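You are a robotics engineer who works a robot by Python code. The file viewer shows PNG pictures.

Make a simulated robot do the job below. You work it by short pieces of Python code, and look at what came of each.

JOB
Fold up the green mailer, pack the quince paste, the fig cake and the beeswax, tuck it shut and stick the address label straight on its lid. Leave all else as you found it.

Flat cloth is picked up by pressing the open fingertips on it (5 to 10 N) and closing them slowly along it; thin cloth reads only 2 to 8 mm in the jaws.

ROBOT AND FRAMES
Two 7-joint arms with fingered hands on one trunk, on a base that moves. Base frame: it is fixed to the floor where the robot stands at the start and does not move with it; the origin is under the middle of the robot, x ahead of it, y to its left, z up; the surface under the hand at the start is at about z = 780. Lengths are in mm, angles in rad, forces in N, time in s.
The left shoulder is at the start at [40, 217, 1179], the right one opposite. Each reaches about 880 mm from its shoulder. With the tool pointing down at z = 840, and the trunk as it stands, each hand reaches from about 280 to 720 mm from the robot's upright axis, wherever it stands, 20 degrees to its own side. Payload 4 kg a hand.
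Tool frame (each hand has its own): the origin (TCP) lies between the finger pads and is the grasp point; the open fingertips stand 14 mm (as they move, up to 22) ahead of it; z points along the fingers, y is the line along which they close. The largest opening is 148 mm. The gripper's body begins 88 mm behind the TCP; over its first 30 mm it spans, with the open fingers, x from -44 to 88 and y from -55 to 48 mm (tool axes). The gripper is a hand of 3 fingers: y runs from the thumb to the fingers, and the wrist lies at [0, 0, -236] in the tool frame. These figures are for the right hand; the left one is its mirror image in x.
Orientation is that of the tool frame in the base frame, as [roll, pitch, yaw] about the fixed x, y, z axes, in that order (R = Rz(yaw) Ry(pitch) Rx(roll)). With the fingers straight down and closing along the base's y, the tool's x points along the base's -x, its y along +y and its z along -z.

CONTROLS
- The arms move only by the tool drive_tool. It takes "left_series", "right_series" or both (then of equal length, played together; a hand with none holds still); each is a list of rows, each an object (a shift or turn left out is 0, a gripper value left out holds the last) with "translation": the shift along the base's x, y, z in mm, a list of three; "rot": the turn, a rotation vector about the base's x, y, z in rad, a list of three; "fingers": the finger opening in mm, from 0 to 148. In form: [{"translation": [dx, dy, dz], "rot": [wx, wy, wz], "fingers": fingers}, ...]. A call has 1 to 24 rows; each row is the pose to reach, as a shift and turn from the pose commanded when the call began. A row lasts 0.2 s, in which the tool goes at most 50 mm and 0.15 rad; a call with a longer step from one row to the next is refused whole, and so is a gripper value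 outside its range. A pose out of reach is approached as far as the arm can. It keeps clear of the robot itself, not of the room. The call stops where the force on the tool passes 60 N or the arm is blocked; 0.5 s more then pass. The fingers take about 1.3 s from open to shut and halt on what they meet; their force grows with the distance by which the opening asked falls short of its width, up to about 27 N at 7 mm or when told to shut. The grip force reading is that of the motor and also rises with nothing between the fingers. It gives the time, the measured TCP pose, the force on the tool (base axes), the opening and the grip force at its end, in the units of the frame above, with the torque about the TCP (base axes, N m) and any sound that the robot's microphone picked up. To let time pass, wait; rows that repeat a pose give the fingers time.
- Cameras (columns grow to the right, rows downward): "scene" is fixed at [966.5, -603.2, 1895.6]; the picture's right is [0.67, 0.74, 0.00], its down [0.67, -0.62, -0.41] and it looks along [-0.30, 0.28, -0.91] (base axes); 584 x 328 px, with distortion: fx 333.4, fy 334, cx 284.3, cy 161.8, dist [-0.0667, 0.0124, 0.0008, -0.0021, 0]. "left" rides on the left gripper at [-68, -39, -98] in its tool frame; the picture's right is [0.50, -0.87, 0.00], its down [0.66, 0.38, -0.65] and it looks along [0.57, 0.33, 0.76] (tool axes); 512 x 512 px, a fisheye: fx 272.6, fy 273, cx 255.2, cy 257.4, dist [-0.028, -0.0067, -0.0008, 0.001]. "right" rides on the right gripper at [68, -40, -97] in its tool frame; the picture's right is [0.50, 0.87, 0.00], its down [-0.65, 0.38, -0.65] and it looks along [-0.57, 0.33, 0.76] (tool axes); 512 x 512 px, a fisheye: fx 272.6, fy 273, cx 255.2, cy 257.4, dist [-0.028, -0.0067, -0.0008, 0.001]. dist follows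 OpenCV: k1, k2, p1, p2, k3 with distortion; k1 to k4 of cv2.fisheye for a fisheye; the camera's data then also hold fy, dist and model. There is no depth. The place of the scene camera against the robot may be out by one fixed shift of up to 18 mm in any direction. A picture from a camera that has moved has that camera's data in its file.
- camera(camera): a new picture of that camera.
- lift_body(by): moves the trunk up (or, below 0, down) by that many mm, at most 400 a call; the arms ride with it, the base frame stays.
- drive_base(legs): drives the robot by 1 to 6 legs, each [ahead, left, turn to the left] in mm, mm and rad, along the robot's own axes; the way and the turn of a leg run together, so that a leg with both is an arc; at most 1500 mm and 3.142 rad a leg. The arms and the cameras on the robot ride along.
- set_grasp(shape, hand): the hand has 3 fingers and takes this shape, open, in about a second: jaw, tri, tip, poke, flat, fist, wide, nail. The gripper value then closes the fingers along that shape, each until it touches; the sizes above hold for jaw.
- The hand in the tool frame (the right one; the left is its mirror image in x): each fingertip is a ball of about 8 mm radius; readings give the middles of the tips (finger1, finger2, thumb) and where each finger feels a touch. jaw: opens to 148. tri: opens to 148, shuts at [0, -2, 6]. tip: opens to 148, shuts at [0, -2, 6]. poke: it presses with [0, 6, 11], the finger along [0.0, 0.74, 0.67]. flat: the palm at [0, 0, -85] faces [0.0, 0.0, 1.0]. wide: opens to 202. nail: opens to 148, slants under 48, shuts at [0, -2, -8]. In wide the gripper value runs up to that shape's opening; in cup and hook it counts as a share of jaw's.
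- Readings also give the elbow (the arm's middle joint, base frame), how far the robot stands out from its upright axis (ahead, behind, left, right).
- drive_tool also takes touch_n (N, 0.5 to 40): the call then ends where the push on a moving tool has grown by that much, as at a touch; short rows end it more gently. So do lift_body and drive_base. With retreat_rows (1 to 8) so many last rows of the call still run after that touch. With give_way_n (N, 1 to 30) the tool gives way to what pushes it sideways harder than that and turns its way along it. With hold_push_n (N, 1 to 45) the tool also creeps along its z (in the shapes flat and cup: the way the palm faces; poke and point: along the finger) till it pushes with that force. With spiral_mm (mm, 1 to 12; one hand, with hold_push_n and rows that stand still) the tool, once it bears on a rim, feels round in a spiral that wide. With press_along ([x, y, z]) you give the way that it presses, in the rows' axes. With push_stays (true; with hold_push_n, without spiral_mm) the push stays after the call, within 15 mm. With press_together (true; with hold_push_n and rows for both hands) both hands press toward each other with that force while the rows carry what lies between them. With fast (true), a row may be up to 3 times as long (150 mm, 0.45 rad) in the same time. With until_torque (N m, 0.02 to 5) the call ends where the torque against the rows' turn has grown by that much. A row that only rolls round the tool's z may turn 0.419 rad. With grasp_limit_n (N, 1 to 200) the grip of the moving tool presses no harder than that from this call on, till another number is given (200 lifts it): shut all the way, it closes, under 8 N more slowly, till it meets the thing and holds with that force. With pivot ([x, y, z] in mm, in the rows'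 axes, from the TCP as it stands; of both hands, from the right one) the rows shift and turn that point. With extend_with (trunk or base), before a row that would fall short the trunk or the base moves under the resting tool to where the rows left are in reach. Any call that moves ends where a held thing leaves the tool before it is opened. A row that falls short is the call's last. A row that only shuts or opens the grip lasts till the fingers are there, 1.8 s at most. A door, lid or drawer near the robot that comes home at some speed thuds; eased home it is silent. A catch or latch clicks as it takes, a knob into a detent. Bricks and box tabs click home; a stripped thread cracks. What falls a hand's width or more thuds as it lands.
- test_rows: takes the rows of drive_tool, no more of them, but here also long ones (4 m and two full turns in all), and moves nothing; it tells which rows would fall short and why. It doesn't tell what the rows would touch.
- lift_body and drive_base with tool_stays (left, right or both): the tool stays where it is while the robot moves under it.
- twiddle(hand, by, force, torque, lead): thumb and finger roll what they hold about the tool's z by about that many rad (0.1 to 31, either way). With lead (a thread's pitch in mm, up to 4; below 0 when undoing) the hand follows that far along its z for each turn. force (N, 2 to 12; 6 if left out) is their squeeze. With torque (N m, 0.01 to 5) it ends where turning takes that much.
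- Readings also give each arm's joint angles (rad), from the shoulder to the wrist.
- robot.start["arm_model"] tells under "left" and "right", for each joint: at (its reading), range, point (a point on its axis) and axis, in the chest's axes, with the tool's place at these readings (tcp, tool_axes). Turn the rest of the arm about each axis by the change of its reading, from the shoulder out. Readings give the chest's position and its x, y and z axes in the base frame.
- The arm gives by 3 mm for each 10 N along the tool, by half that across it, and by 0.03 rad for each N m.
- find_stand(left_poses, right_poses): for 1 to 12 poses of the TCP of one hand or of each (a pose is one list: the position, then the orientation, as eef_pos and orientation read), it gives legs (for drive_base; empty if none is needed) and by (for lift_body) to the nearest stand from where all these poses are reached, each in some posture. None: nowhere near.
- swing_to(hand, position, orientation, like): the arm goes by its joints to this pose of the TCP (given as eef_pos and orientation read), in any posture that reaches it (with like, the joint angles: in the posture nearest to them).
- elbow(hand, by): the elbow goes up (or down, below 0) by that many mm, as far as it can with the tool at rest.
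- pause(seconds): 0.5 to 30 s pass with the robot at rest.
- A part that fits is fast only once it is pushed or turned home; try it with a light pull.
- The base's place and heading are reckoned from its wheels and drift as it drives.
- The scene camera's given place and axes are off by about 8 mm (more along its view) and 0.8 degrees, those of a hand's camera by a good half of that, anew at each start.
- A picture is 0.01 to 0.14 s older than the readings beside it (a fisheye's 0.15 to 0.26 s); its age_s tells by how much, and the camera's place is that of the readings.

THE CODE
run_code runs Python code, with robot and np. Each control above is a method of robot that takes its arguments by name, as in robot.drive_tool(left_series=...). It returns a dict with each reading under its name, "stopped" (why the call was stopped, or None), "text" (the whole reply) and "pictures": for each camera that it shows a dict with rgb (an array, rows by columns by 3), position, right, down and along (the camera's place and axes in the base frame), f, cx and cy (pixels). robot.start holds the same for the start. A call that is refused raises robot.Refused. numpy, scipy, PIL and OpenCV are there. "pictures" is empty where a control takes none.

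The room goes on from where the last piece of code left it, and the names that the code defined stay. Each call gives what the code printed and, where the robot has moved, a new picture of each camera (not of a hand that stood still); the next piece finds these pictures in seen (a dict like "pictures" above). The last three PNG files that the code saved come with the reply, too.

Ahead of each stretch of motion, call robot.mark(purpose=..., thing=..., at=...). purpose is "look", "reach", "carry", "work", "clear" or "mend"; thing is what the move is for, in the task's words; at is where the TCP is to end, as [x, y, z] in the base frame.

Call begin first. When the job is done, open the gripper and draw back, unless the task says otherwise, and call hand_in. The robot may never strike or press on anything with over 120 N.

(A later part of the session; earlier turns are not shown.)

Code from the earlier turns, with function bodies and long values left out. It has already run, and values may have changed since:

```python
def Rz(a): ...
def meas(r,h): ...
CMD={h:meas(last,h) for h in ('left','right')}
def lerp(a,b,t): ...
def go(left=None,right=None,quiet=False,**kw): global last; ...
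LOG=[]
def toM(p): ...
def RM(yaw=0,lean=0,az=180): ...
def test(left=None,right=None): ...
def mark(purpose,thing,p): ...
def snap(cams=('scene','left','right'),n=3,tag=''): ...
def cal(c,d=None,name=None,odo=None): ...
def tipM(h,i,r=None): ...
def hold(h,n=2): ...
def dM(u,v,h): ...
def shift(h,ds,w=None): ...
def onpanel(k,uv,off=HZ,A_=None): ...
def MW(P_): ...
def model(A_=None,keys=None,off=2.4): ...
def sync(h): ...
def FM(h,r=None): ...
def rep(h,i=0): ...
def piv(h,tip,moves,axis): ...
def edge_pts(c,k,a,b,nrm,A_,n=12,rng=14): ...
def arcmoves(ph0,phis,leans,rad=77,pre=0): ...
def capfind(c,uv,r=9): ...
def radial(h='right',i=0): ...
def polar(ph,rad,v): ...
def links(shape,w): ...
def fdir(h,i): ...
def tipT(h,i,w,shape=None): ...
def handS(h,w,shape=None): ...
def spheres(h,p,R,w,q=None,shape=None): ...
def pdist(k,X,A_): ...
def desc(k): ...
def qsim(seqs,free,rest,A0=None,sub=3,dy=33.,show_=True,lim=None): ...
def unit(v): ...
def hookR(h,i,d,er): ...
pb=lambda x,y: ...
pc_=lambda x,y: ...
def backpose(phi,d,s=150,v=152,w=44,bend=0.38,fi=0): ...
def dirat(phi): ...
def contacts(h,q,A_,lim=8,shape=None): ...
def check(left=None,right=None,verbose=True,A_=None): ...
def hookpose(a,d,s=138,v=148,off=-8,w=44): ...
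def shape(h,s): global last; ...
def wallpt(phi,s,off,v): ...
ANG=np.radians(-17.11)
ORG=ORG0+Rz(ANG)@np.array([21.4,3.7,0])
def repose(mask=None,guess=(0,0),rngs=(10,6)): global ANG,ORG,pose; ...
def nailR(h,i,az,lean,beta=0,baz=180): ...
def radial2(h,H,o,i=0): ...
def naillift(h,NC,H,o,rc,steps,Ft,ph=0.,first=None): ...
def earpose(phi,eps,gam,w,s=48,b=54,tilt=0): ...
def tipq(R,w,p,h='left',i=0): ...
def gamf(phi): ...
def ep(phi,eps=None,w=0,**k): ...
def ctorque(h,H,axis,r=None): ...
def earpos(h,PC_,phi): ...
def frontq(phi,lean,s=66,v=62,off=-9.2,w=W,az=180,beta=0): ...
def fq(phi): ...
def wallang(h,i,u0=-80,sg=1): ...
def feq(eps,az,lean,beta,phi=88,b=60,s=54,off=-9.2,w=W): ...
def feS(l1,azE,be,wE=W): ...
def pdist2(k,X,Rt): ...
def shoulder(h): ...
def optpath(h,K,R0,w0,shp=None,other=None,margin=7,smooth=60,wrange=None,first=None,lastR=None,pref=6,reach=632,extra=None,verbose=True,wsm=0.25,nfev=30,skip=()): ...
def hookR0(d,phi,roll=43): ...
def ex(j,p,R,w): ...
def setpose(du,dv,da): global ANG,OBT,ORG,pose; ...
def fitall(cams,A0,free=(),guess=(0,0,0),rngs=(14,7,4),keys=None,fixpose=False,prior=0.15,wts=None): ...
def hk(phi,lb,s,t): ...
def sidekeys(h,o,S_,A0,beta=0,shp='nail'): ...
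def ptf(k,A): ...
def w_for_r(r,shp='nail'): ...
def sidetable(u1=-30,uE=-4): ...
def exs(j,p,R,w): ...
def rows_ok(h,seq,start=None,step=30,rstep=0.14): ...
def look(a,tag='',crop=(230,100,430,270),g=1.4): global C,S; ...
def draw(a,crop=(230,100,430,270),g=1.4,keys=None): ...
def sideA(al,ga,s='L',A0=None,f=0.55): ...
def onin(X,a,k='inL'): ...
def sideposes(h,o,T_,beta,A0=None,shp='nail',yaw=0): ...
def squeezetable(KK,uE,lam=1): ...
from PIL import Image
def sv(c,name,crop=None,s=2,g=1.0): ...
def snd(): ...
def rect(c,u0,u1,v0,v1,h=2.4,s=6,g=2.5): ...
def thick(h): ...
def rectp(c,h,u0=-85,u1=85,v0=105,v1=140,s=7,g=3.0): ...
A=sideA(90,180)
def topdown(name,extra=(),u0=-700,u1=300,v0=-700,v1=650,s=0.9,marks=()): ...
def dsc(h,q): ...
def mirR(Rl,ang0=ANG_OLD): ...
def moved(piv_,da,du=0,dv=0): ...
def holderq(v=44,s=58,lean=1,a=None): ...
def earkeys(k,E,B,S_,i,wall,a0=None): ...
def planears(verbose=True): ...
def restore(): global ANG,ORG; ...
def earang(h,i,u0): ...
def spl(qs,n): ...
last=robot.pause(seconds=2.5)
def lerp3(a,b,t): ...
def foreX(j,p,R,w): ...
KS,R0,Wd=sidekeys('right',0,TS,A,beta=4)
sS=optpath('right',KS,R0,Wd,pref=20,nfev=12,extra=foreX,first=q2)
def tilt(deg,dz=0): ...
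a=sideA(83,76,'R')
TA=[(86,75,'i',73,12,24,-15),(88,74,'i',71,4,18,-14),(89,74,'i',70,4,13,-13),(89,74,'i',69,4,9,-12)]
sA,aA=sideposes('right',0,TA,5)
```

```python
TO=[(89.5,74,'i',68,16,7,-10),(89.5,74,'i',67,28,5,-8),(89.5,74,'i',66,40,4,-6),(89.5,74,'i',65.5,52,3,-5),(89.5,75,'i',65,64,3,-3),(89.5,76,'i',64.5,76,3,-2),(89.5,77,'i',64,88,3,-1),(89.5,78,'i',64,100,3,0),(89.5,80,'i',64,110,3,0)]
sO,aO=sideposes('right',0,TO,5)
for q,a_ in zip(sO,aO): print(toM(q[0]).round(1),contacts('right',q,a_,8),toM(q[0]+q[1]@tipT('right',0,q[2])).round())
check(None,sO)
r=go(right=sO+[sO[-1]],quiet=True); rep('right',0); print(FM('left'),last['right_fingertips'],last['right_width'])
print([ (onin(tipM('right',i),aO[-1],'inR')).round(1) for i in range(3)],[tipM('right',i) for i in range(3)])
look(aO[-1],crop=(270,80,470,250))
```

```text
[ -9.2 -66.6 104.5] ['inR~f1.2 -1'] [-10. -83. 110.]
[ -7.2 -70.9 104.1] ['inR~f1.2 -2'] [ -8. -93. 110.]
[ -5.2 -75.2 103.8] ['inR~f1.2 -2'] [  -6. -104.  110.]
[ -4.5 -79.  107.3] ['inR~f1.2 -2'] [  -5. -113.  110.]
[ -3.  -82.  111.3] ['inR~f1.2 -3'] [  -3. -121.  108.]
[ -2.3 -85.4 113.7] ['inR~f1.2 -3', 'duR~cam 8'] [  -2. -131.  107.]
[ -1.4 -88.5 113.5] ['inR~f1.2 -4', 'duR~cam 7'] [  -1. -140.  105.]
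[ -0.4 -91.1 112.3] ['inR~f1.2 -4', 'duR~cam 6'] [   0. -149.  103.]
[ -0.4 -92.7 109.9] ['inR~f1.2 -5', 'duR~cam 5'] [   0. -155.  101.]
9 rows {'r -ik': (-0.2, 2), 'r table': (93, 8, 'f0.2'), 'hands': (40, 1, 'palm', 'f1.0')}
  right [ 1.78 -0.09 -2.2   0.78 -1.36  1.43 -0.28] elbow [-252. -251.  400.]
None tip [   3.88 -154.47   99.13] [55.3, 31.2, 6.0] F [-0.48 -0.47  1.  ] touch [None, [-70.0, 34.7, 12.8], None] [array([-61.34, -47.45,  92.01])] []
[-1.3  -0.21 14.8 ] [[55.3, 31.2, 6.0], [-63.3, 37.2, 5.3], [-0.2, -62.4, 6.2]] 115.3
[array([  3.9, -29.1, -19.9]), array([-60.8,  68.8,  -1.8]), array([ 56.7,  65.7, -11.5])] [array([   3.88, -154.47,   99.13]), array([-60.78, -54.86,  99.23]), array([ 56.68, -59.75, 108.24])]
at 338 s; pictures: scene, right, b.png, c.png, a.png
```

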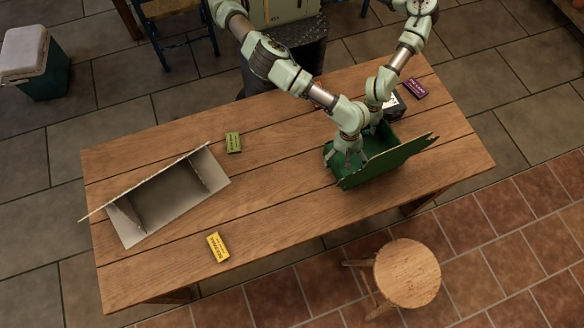

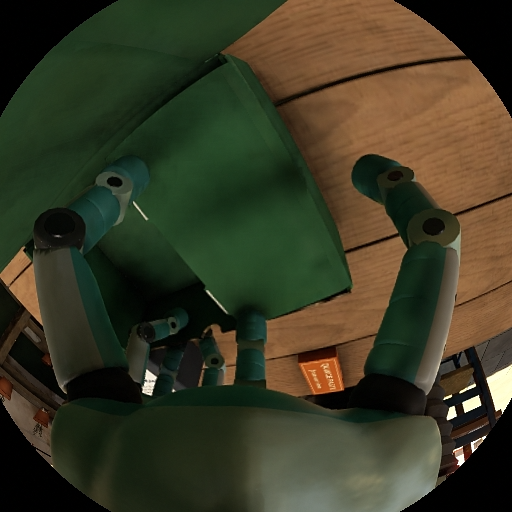

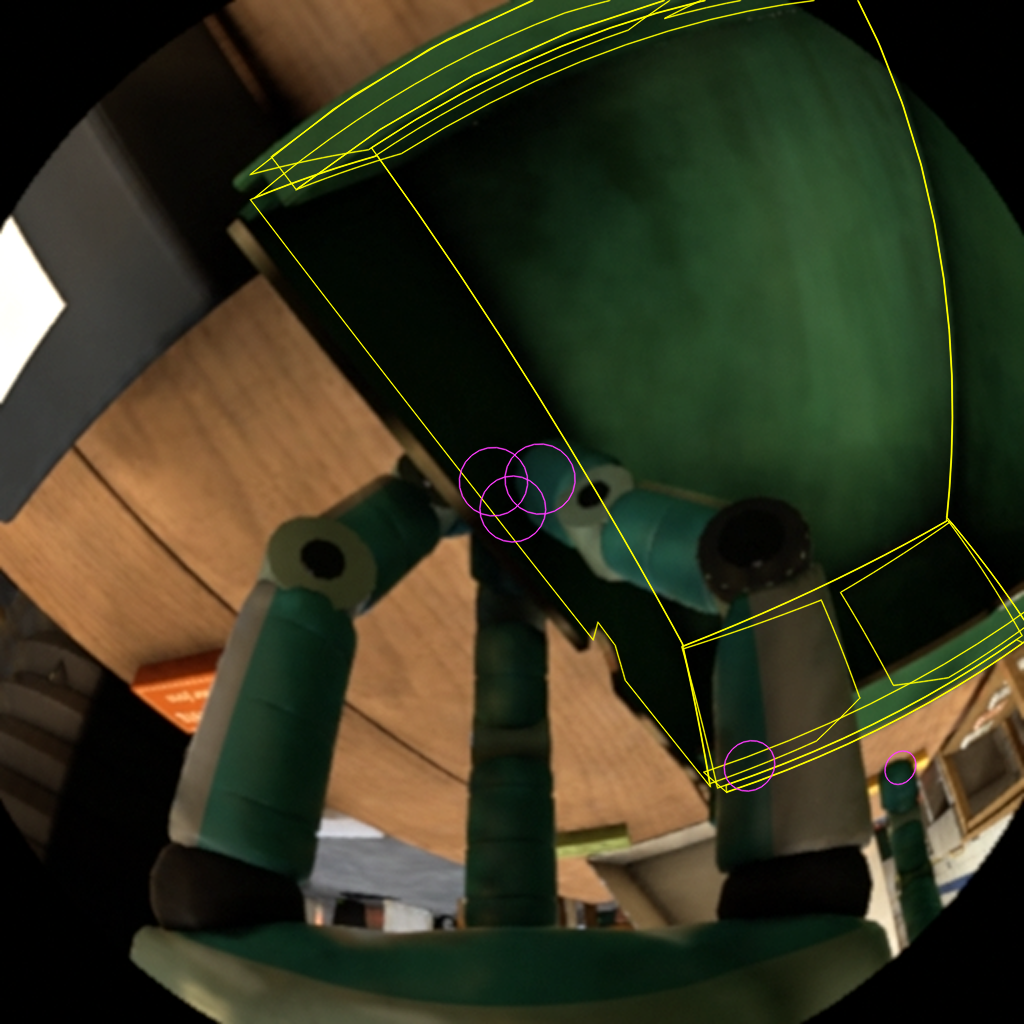

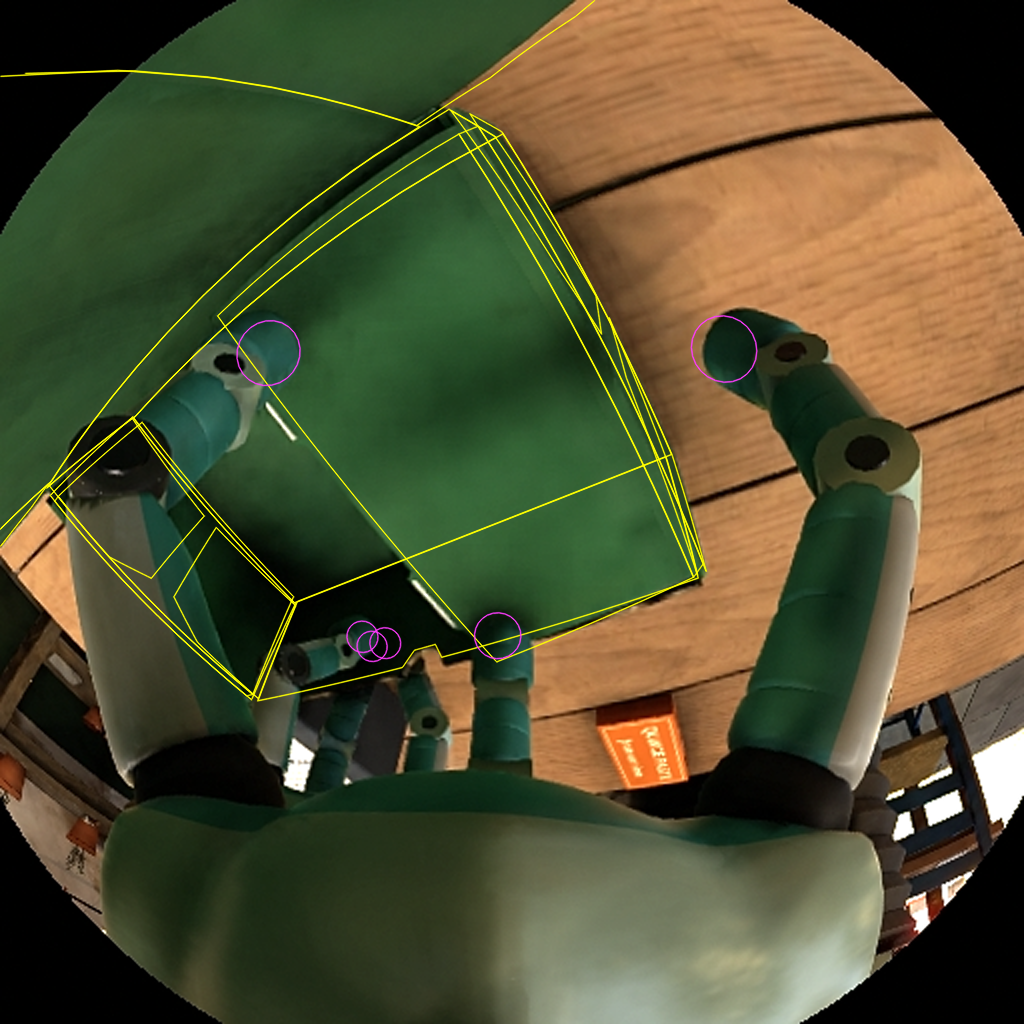

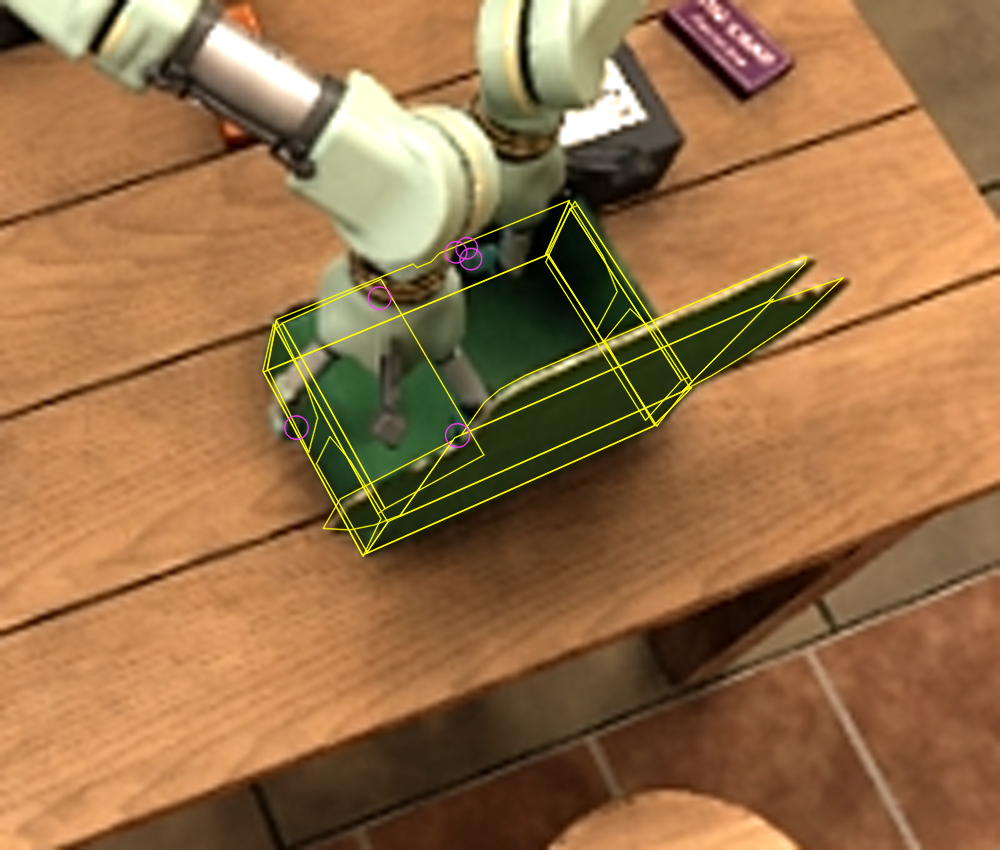

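```python
TD=squeezetable([(90,62,151),(99,61.5,150),(108,61,148),(117,60.5,145.5),(126,60,143),(135,59.5,140.5),(143,59,138.5),(151,58.5,137),(158,58,136)],1,lam=2)
sD,aD=sideposes('right',0,TD,4.5)
for q,a_,t in zip(sD,aD,TD): print(t[1],q[2],toM(q[0]).round(1),contacts('right',q,a_,8),toM(q[0]+q[1]@tipT('right',0,q[2])).round())
check(None,sD)
r=go(right=sD[:4]+[sD[3]],quiet=True); rep('right',0); print(FM('left'),last['right_fingertips'],last['right_width'])
print([ (onin(tipM('right',i),aD[3],'inR')).round(1) for i in range(3)],[tipM('right',i) for i in range(3)])
look(aD[3],crop=(270,80,470,250))
```

```text
90 107 [  0.6 -90.   98.5] ['inR~f1.2 -4', 'duR~cam 3'] [   1. -151.   90.]
99 106 [  0.6 -89.2  88.4] ['inR~f1.2 -4', 'duR~cam 2'] [   1. -150.   80.]
108 102 [  0.6 -89.2  78.4] ['inR~f1.2 -4', 'duR~cam 2'] [   1. -148.   70.]
117 95 [  0.6 -90.   68.8] ['inR~f1.2 -3', 'duR~cam 1'] [   1. -145.   61.]
126 87 [  0.6 -91.9  59.8] ['outR~f0.2 8', 'inR~f1.2 -3', 'duR~cam 1'] [   1. -143.   52.]
135 77 [  0.7 -94.5  50.6] ['feR~f0.2 7', 'beR~f0.2 7', 'outR~f0.2 6', 'inR~f1.2 -2', 'duR~cam -0'] [   1. -141.   44.]
143 67 [  0.9 -97.4  41.1] ['feR~f0.2 5', 'beR~f0.2 4', 'outR~f0.2 3', 'inR~f1.2 -2', 'duR~cam -1'] [   1. -138.   38.]
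151 56 [   1.3 -100.9   31.1] ['feR~f0.2 3', 'beR~f0.2 3', 'outR~f0.2 1', 'inR~f1.2 -1', 'duR~cam -2'] [   1. -137.   32.]
158 46 [   1.6 -104.5   22.6] ['feR~f0.2 3', 'beR~f0.2 2', 'outR~f0.2 0', 'inR~f1.2 -1', 'duR~cam -3'] [   1. -136.   29.]
9 rows {'r -ik': (-0.1, 0), 'r table': (20, 8, 'f1.2'), 'hands': (49, 3, 'body-236', 'body-236')}
  right [ 1.62 -0.11 -2.23  0.7  -1.39  1.33 -0.27] elbow [-248. -246.  341.]
None tip [   2.95 -143.92   58.74] [49.2, 27.8, 7.1] F [-0.72  0.61  1.5 ] touch [None, [-64.5, 43.5, 10.8], None] [array([-66.8 , -52.93,  52.12])] []
[-0.99 -0.53 15.3 ] [[49.2, 27.8, 7.1], [-63.4, 36.4, 3.3], [-0.3, -55.3, 6.0]] 105.7
[array([  2.9, -10.2,  32.4]), array([-60.7,  72.3, -11.3]), array([ 50.1,  61.4, -12.5])] [array([   2.95, -143.92,   58.74]), array([-60.73, -50.59,  60.21]), array([ 50.07, -59.77,  66.25])]
at 340 s; pictures: scene, right, b.png, c.png, a.png
```

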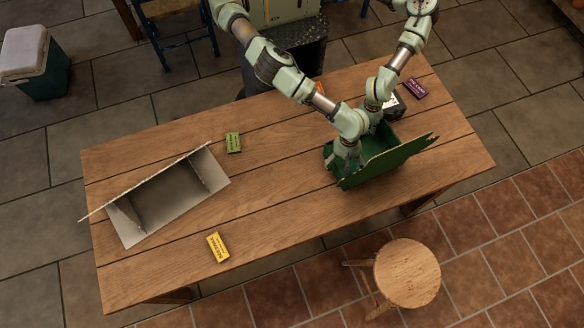

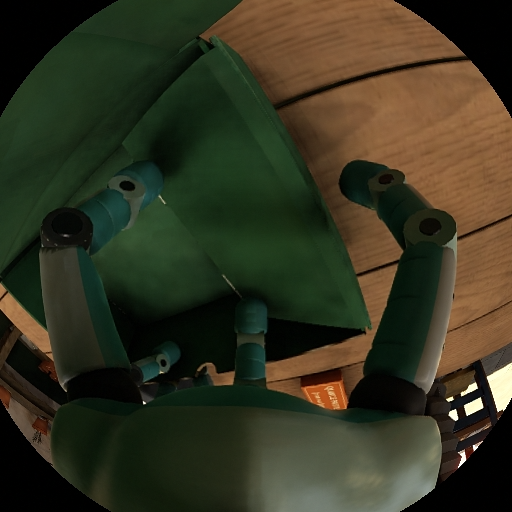

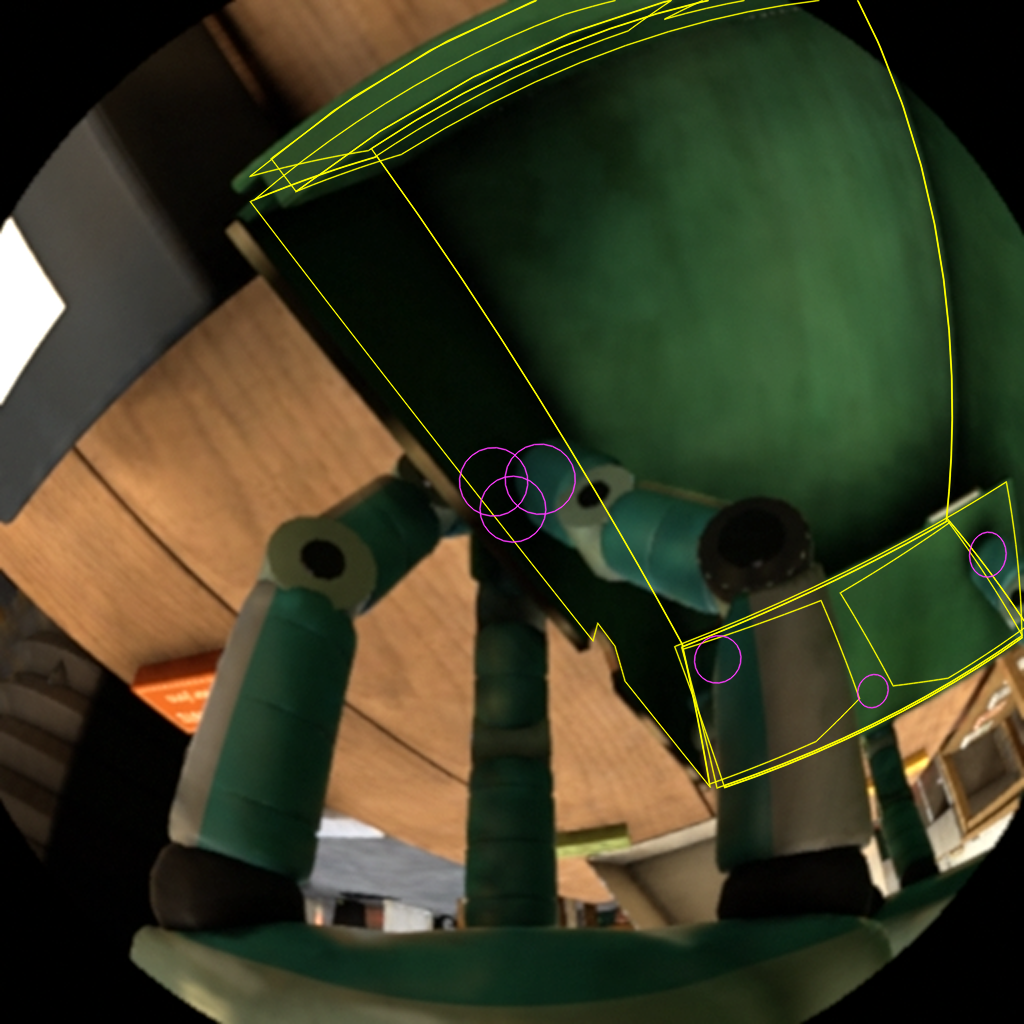

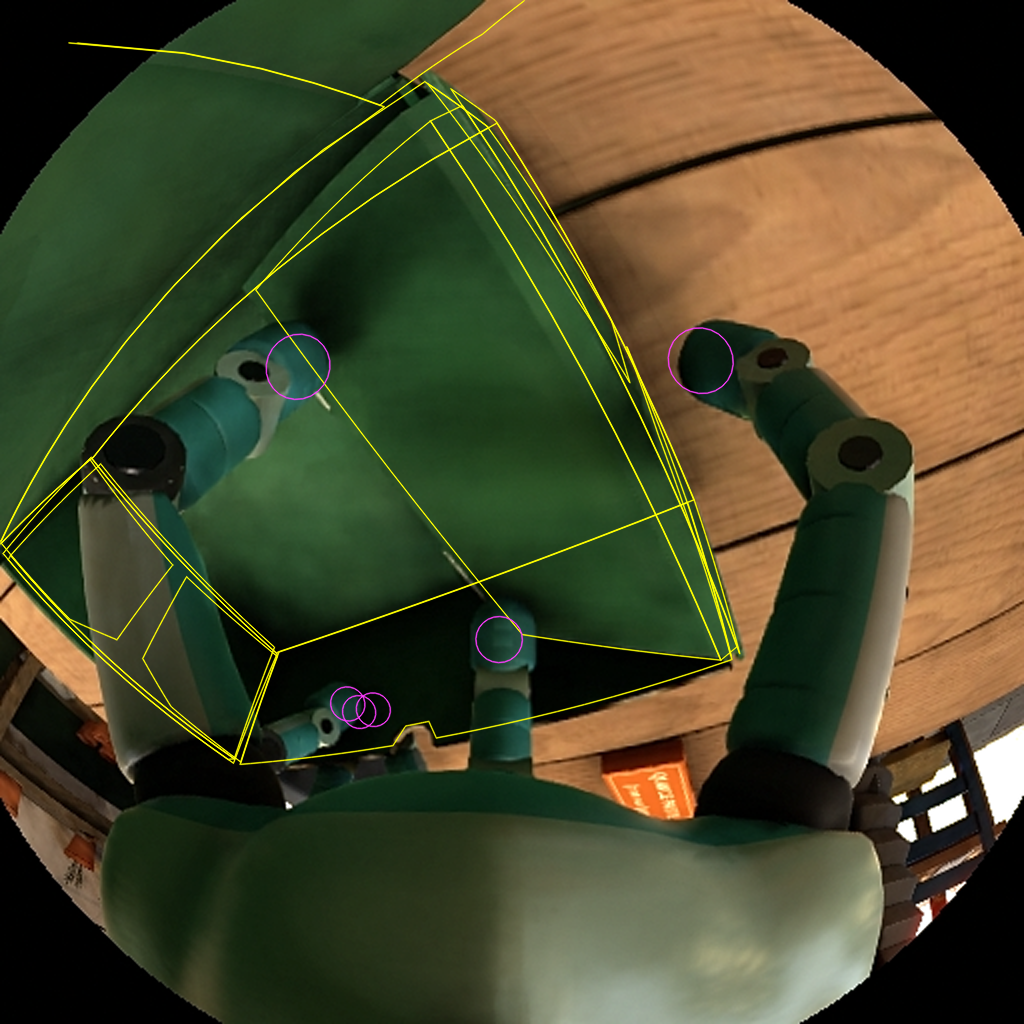

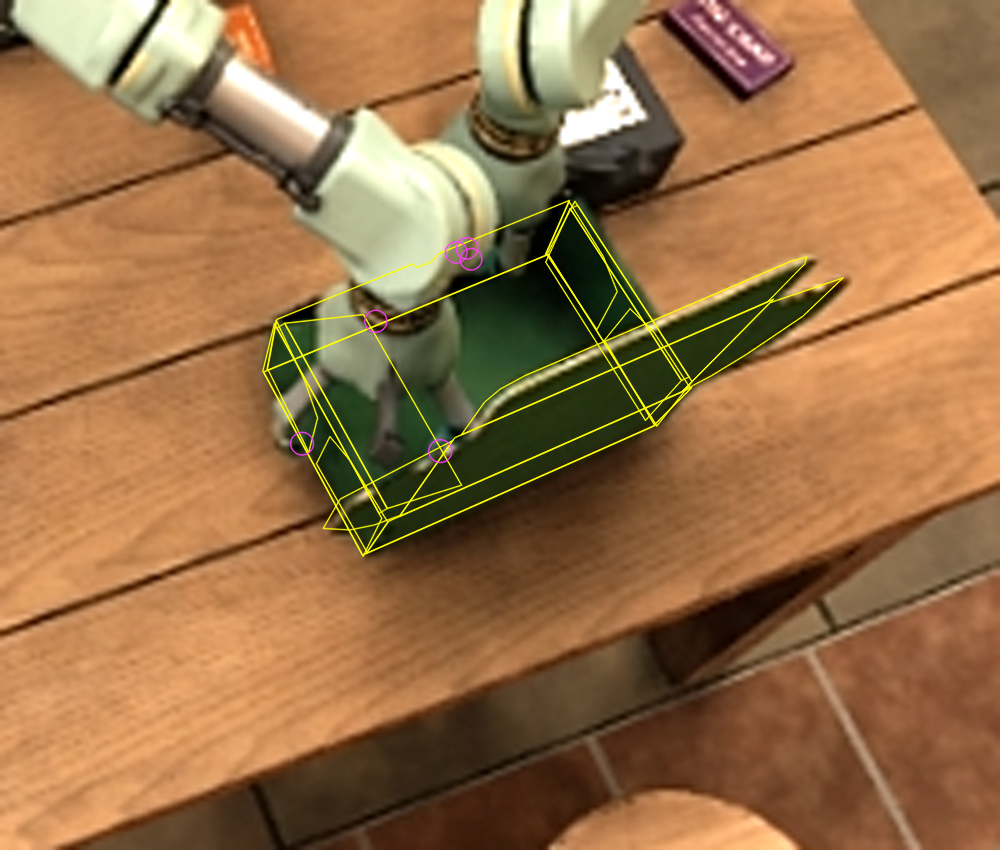

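```python
TD2=squeezetable([(126,59,143),(135,58.5,140.5),(143,58,138.5),(151,57.5,137),(158,57.5,136)],-1,lam=2)
sD,aD=sideposes('right',0,TD2,4.5)
r=go(right=sD+[sD[-1]]*2,quiet=True); rep('right',0); print(FM('left'),last['right_fingertips'],last['right_width'])
print([ (onin(tipM('right',i),aD[-1],'inR')).round(1) for i in range(3)],[tipM('right',i) for i in range(3)],toM(last['right_eef_pos']))
look(aD[-1],crop=(270,80,470,250))
```

```text
None tip [  -0.14 -130.17   29.54] [23.1, 13.4, -9.1] F [-0.24  1.15  0.51] touch [[18.2, 10.6, -9.4], [-7.7, 6.6, -6.7], [4.8, -18.0, -2.3]] [array([  -0.19, -124.53,   30.01]), array([  -9.43, -100.01,   27.28]), array([ 18.4 , -98.47,  25.24])] []
[-0.71  0.17 15.83] [[23.1, 13.4, -9.1], [-15.8, 5.3, -14.1], [0.5, -23.4, -9.5]] 34.2
[array([-0.1, 43.3, 29. ]), array([-13. ,  52.7,  -7.8]), array([20.3, 54.5, -7.4])] [array([  -0.14, -130.17,   29.54]), array([-12.96, -92.57,  34.64]), array([ 20.31, -92.27,  32.82])] [   0.66 -103.2    21.3 ]
at 343 s; pictures: scene, right, b.png, c.png, a.png
```

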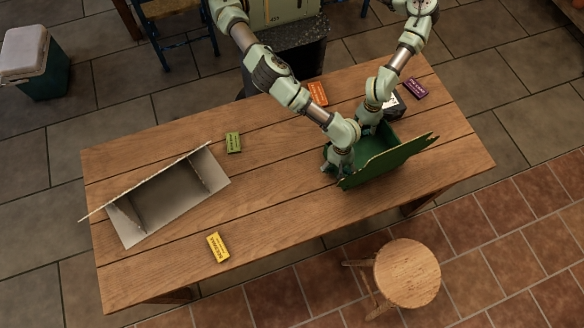

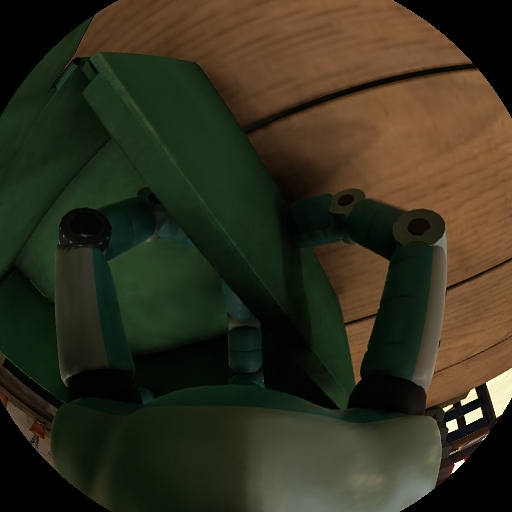

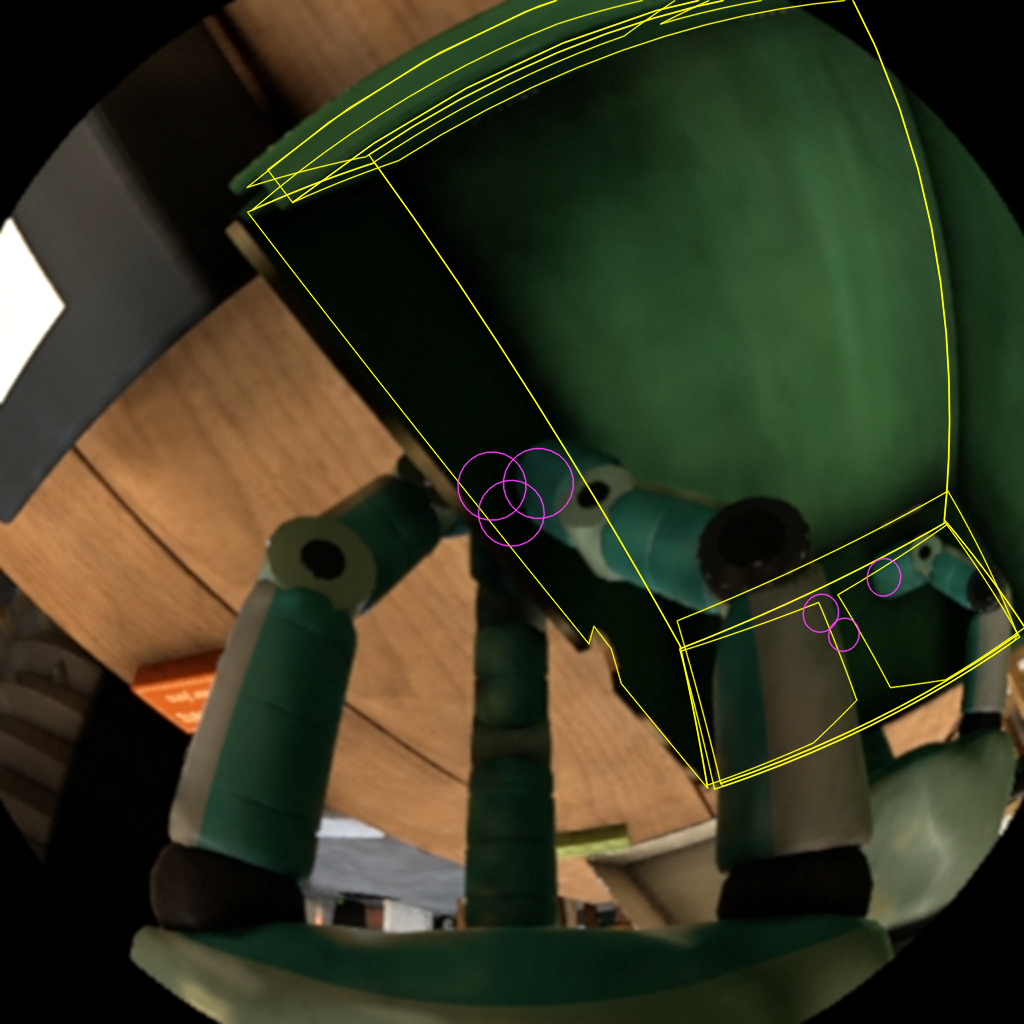

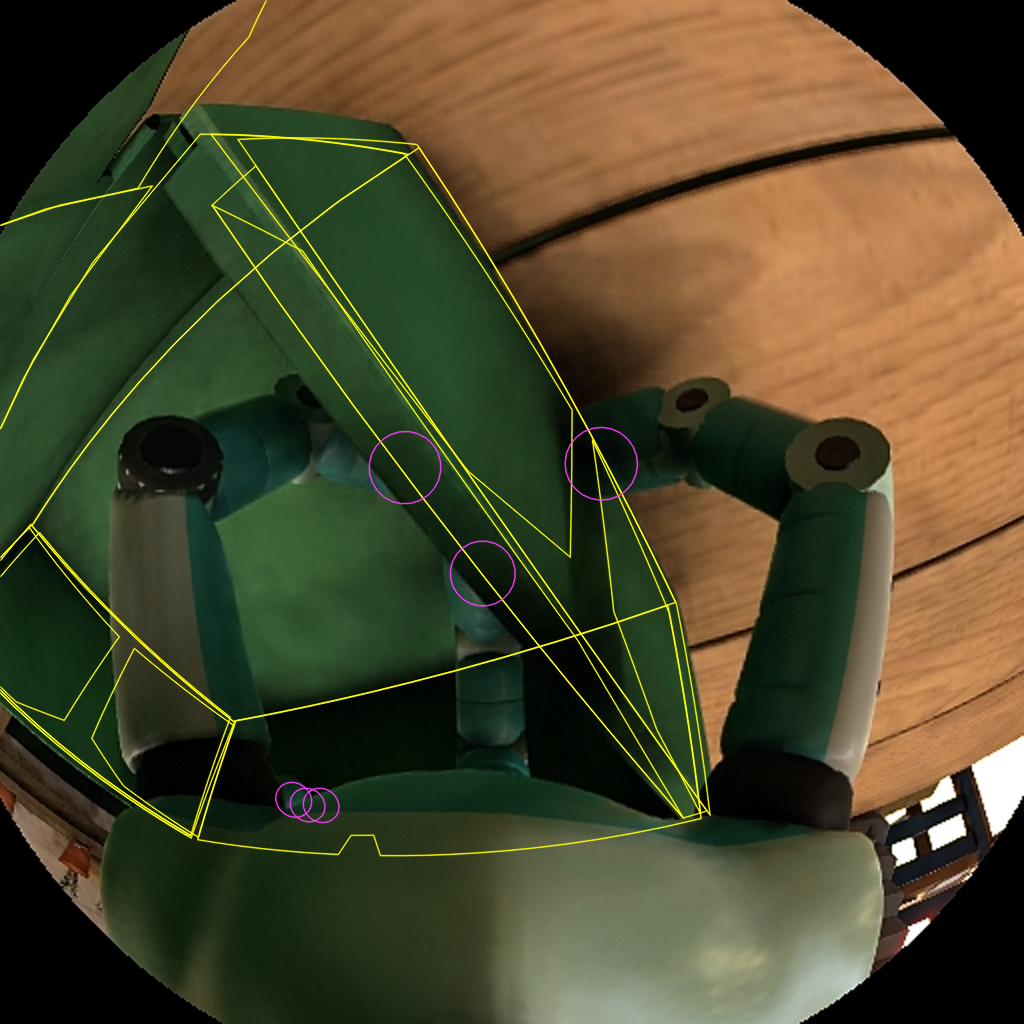

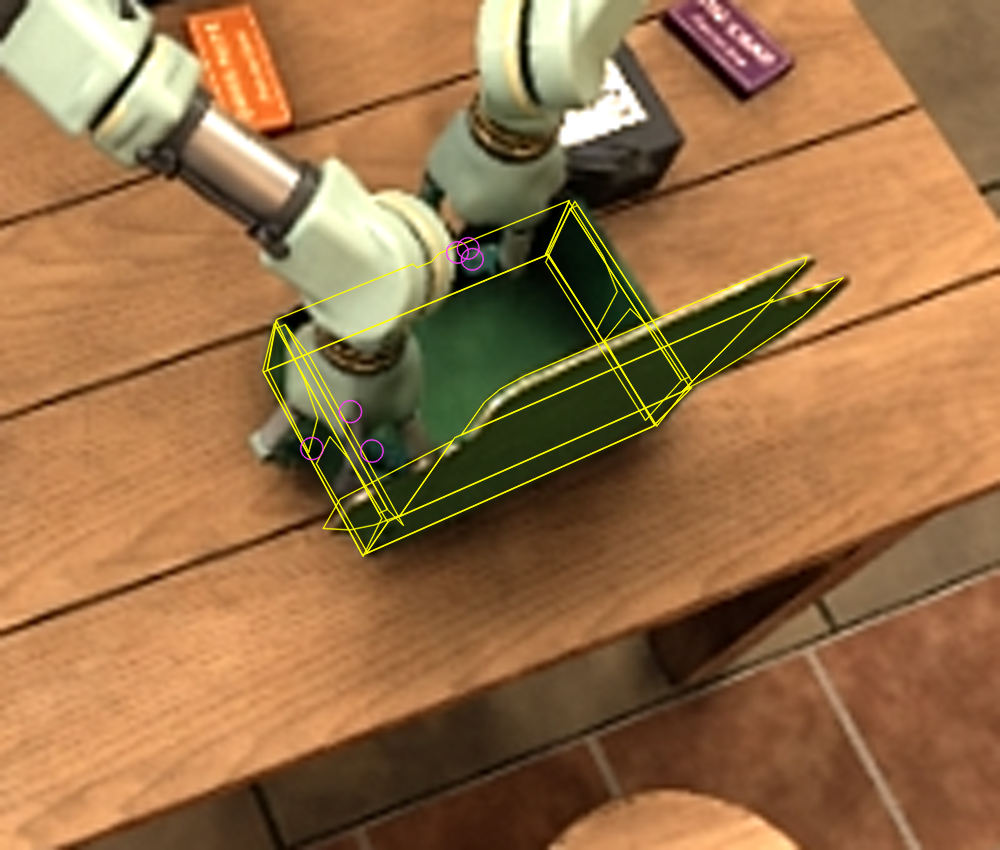

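```python
p0,R0=CMD['right']
seq=[(p0+dM(0,-3,-1),R0,25),(p0+dM(0,-6,-2),R0,10),(p0+dM(0,-9,-2),R0,0),(p0+dM(0,-12,-2),R0,0),(p0+dM(0,-14,-2),R0,0)]
r=go(right=seq+[seq[-1]]*4,quiet=True); print(r['stopped'],snd(),thick('right'),FM('right'),FM('left'),last['right_fingertips'],last['right_width'],last['right_grip_force'],toM(last['right_eef_pos']))
```

```text
None [] [[-1.3, -125.1, 23.0], [2.2, -112.9, 29.8], [8.6, -113.3, 27.7]] [1.65 3.59 1.74] [-0.93 -0.65 15.62] [[13.0, 6.9, -9.9], [-7.1, -2.1, -16.7], [0.6, -14.0, -12.9]] 17.4 27.2 [   0.57 -116.26   18.4 ]
at 345 s; pictures: scene, right
```

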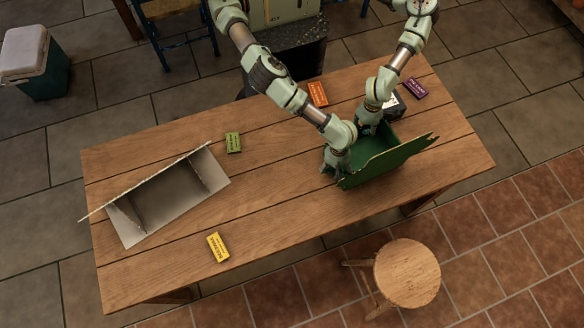

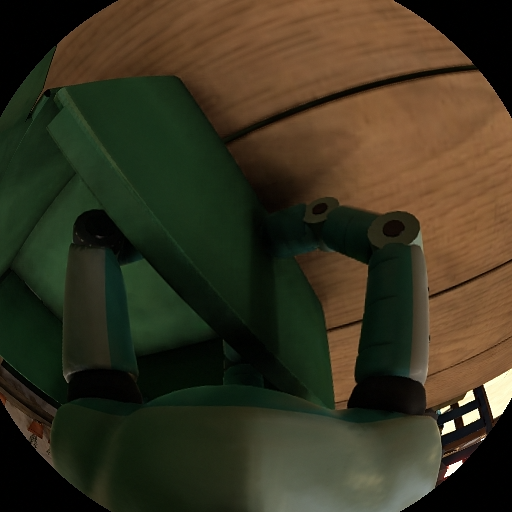

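```python
r=go(right=shift('right',[(0,-2,0),(0,-4,0)]+[(0,-5,0)]*4),quiet=True); print(r['stopped'],snd(),thick('right'),FM('right'),FM('left'),last['right_fingertips'],last['right_width'],last['right_grip_force'],toM(last['right_eef_pos']))
S=snap(n=6); C=[cal(S[k]) for k in('scene','left','right')]
Image.fromarray(np.hstack([rect(C[1],-90,90,-140,-85,h=2.4,s=5,g=4),rect(cal(LOG[-8]['left']),-90,90,-140,-85,h=2.4,s=5,g=3),rect(C[2],-90,90,-140,-95,h=81.4,s=5,g=3)])).save('cmp6.png')
```

```text
None [] [[-1.8, -126.9, 24.8], None, [6.5, -115.0, 27.4]] [-1.6   8.91  4.44] [ 0.68 -2.93 14.25] [[11.7, 7.7, -8.5], [-7.3, -2.1, -14.7], [0.6, -13.1, -10.9]] 13.0 27.2 [  -1.41 -118.26   20.8 ]
at 346 s; pictures: scene, right, cmp6.png
```

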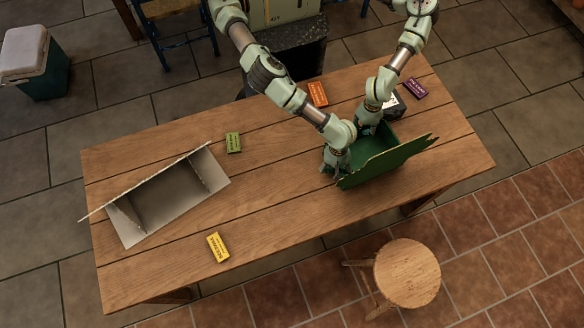

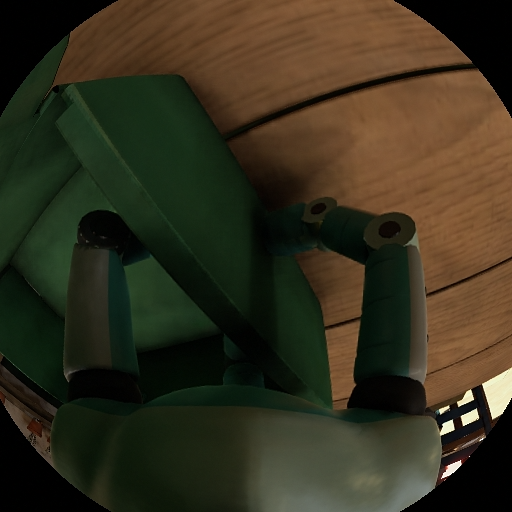

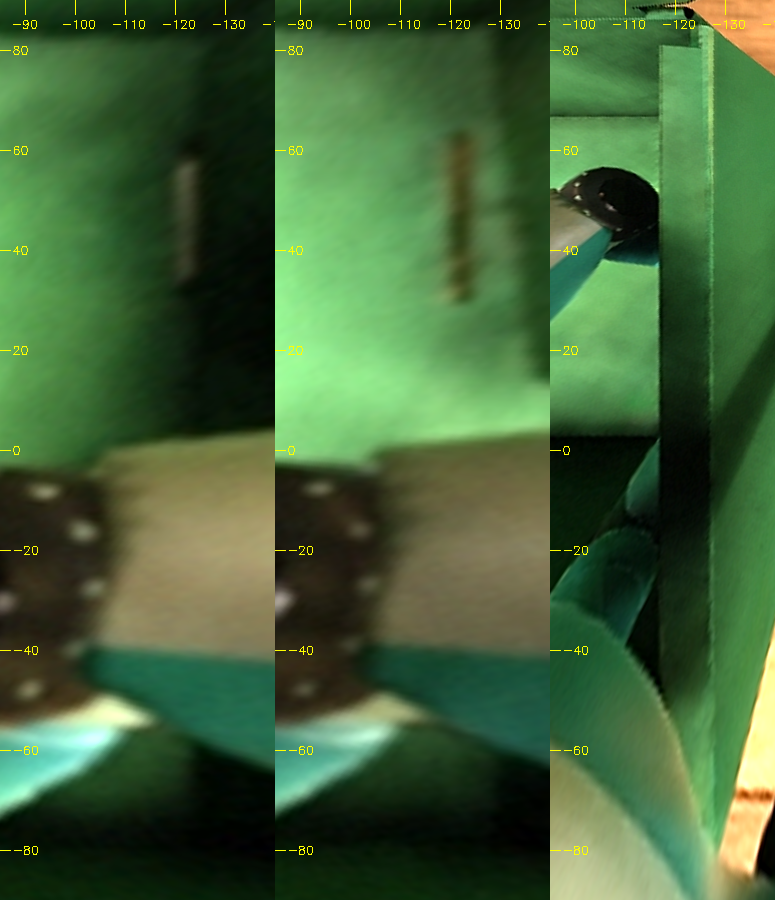

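```python
r=go(right=shift('right',[(0,1,-4),(0,1.5,-8),(0,2,-12),(0,2,-15),(0,2,-17),(0,2,-17),(0,2,-17)]),quiet=True); print(r['stopped'],snd(),thick('right'),FM('right'),FM('left'),last['right_fingertips'],last['right_width'],last['right_grip_force'],toM(last['right_eef_pos']))
S=snap(n=6); C=[cal(S[k]) for k in('scene','left','right')]
Image.fromarray(np.hstack([rect(C[1],-90,90,-140,-85,h=2.4,s=5,g=4),rect(cal(LOG[-9]['left']),-90,90,-140,-85,h=2.4,s=5,g=3),rect(C[2],-90,90,-140,-95,h=81.4,s=5,g=3)])).save('cmp7.png')
```

```text
None ['heard: click, click'] [[-0.5, -128.1, 21.8], [2.7, -115.2, 28.3], [7.3, -117.9, 27.4]] [-4.78  6.63 29.48] [ 1.55 -3.53 15.46] [[12.4, 9.3, -9.8], [-5.9, -1.2, -15.0], [0.5, -11.7, -13.5]] 15.8 27.0 [   1.06 -118.09   17.9 ]
at 347 s; pictures: scene, right, cmp7.png
```

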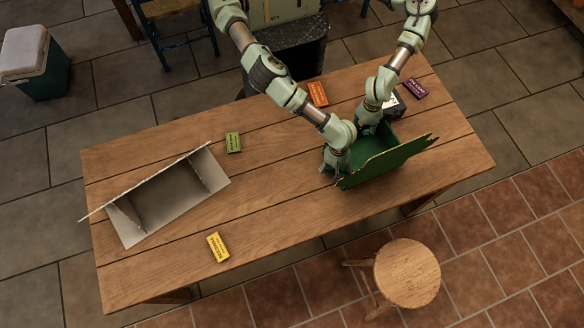

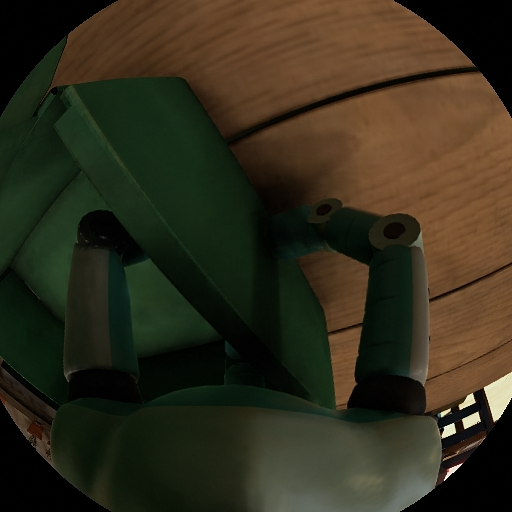

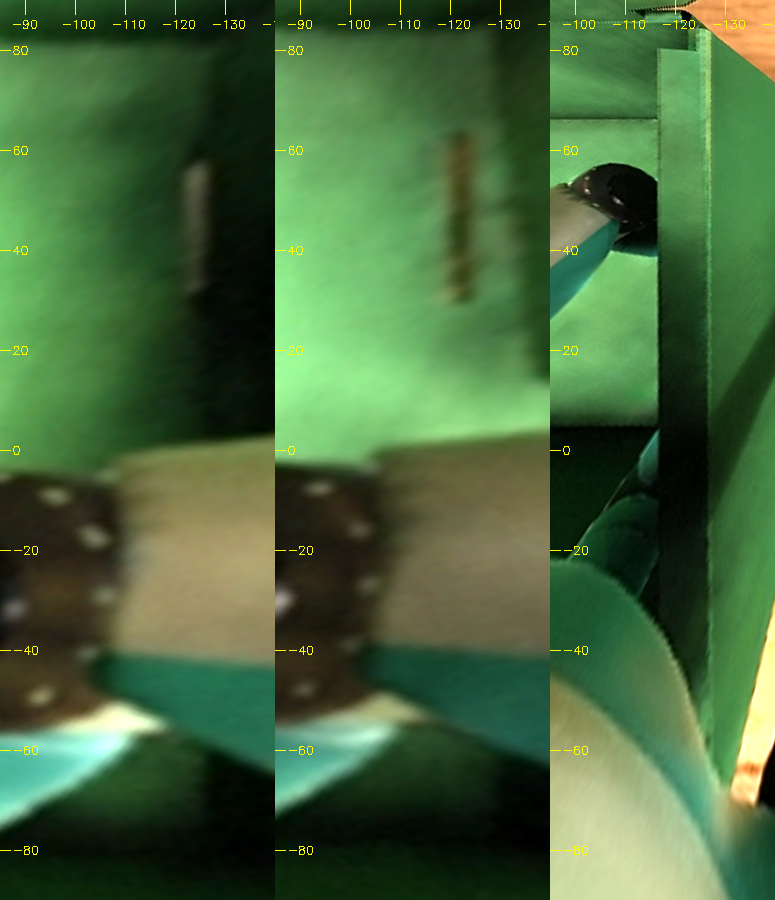

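```python
A.update(outR=90,spR=90,inR=90,feR=90,beR=90)
ORG0=np.array([760.09,-218.01,781.]); ANG0=-0.3488
def M0(u,v,h=0): return ORG0+Rz(ANG0)@np.array([u,v,h],float)
def to0(p): return (np.asarray(p)-ORG0)@Rz(ANG0)
print(to0(ORG),np.degrees(ANG))
pr,Rr_=meas(last,'right'); pc,Rc=CMD['right']; print(toM(pr),toM(pc))
pU=pr+dM(-1,1,1)
Rr=[(pc+(pU-pc)*0.4,Rc,20),(pc+(pU-pc)*0.8,Rc,40),(pU,Rc,52),(pU+dM(-1,0,22),Rc,56),(pU+dM(-5,0,58),Rc,60),(pU+dM(-16,-4,92),Rc,70)]
RQ=RM(0,0)
qR=(M0(-275,-55,135),RM(115,0),130)
Rr+=spl([Rr[-1],(M0(-120,20,135),lerp(Rr[-1],qR,0.35)[1],90),qR],11)
sync('left'); pH,RH=CMD['left']; pHm=toM(pH)
da=-0.368-ANG; tgt=M0(-125,77); o0=ORG.copy()
def boxat(t):
    tv=min(t*1.35,1); tv=tv*tv*(3-2*tv); tu=max((t-0.2)/0.8,0); tu=tu*tu*(3-2*tu); d=to0(tgt)-to0(o0)
    return o0+Rz(ANG0)@np.array([d[0]*tu,d[1]*tv,0]),da*tu
def holdat(t,dz=6): o,a=boxat(t); return (o+Rz(a)@(pH-o0)+[0,0,dz],Rz(a)@RH,0)
L=[holdat(0,0)]*6+[holdat(0,3),holdat(0,6)]+[holdat(t) for t in np.linspace(0,1,10)[1:]]
for t in np.linspace(0,1,10):
    o,a=boxat(t); c=o+Rz(ANG+a)@np.array([-85,129,0]); print(to0(c).round(),end=' ')
print(); check(L,Rr); test(L,Rr)
```

```text
[-29.8  171.68   0.  ] -17.88465648266988
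[   1.06 -118.09   17.9 ] [  -0.4  -121.66    4.07]
[-119.  297.    0.] [-119.  292.    0.] [-120.  277.    0.] [-126.  258.    0.] [-139.  237.    0.] [-156.  220.    0.] [-174.  208.    0.] [-191.  207.    0.] [-203.  207.    0.] [-208.  208.    0.] 
17 rows {'l -ik': (-0.3, 9), 'l disp': (37, 0, 'f0.0'), 'l table': (44, 0, 'f0.2'), 'r -ik': (-0.1, 0), 'r table': (9, 0, 'f1.2'), 'hands': (58, 12, 'body-236', 'body-122')}
  left [ 1.85  0.29 -2.09  1.85 -1.8   1.27  1.12] elbow [-238.  203.  424.]
  right [ 2.18  0.45 -2.27  2.14 -1.57  1.14  0.59] elbow [-335. -440.  519.]
every row is in reach
left fingertips at the last pose, as now bent (base frame): [[600.0, -28.0, 831.0], [597.0, -37.0, 831.0], [610.0, -36.0, 833.0]]
right fingertips at the last pose, as now bent (base frame): [[477.0, -190.0, 925.0], [485.0, -170.0, 930.0], [496.0, -175.0, 928.0]]
at 347 s; pictures: scene
```

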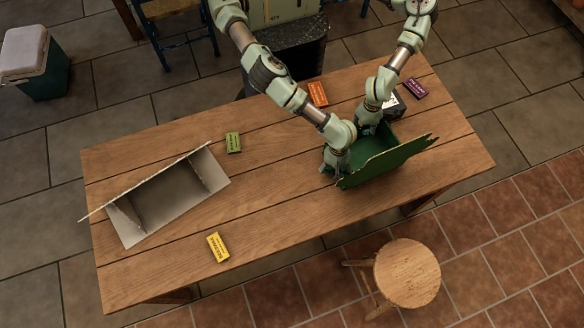

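```python
print([j['range'] for j in robot.start['arm_model']['right']['joints']] if 'joints' in robot.start['arm_model']['right'] else robot.start['arm_model']['right'].keys())
Rr=Rr[:6]; qR=(M0(-285,-55,135),RM(155,0),130)
Rr+=spl([Rr[-1],(M0(-130,15,135),lerp(Rr[-1],qR,0.35)[1],90),qR],11)
check(L,Rr)
mark('carry','green mailer',L[-1][0])
r=go(left=L,right=Rr,quiet=True); print(r['stopped'],snd(),FM('left'),FM('right'))
d=toM(tgt); setpose(d[0],d[1],np.degrees(da))
shape('right','jaw'); sync('right')
KEYS=['floor','front','back','outR','outL','spL','spR','lid','tuck','duL','duR']
S=snap(n=4); C=[cal(S[k]) for k in('scene','left','right')]
x=fitall(C,A,('front','back'),keys=KEYS,rngs=(14,7,4),prior=0.1)
setpose(*x[:3]); A.update(front=x[3],back=x[4]); draw(A,crop=(260,70,460,240))
```

```text
dict_keys(['at', 'range', 'point', 'axis', 'slides', 'tcp', 'tool_axes'])
17 rows {'l -ik': (-0.3, 9), 'l disp': (37, 0, 'f0.0'), 'l table': (44, 0, 'f0.2'), 'r -ik': (-0.1, 0), 'r table': (9, 0, 'f1.2'), 'hands': (35, 13, 'palm', 'f2.1')}
  left [ 1.85  0.29 -2.09  1.85 -1.8   1.27  1.12] elbow [-238.  203.  424.]
  right [ 2.17  0.46 -2.24  2.18 -1.6   1.16 -0.07] elbow [-336. -445.  516.]
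None ['heard: click, click'] [ 0.15 -0.79  4.4 ] [-0.53  0.67 -0.5 ]
shift [-2.    3.06  2.73] {'front': 85.3, 'back': 84.1} med 1.00 {'s:floor': 41, 's:front': 36, 's:back': 45, 's:outR': 18, 's:outL': 12, 's:spR': 2, 's:lid': 15, 's:tuck': 2, 's:duL': 1, 'l:front': 23, 'l:spL': 5, 'r:floor': 13, 'r:front': 7, 'r:spR': 6}
at 353 s; pictures: scene, right, left, b.png, c.png, a.png
```

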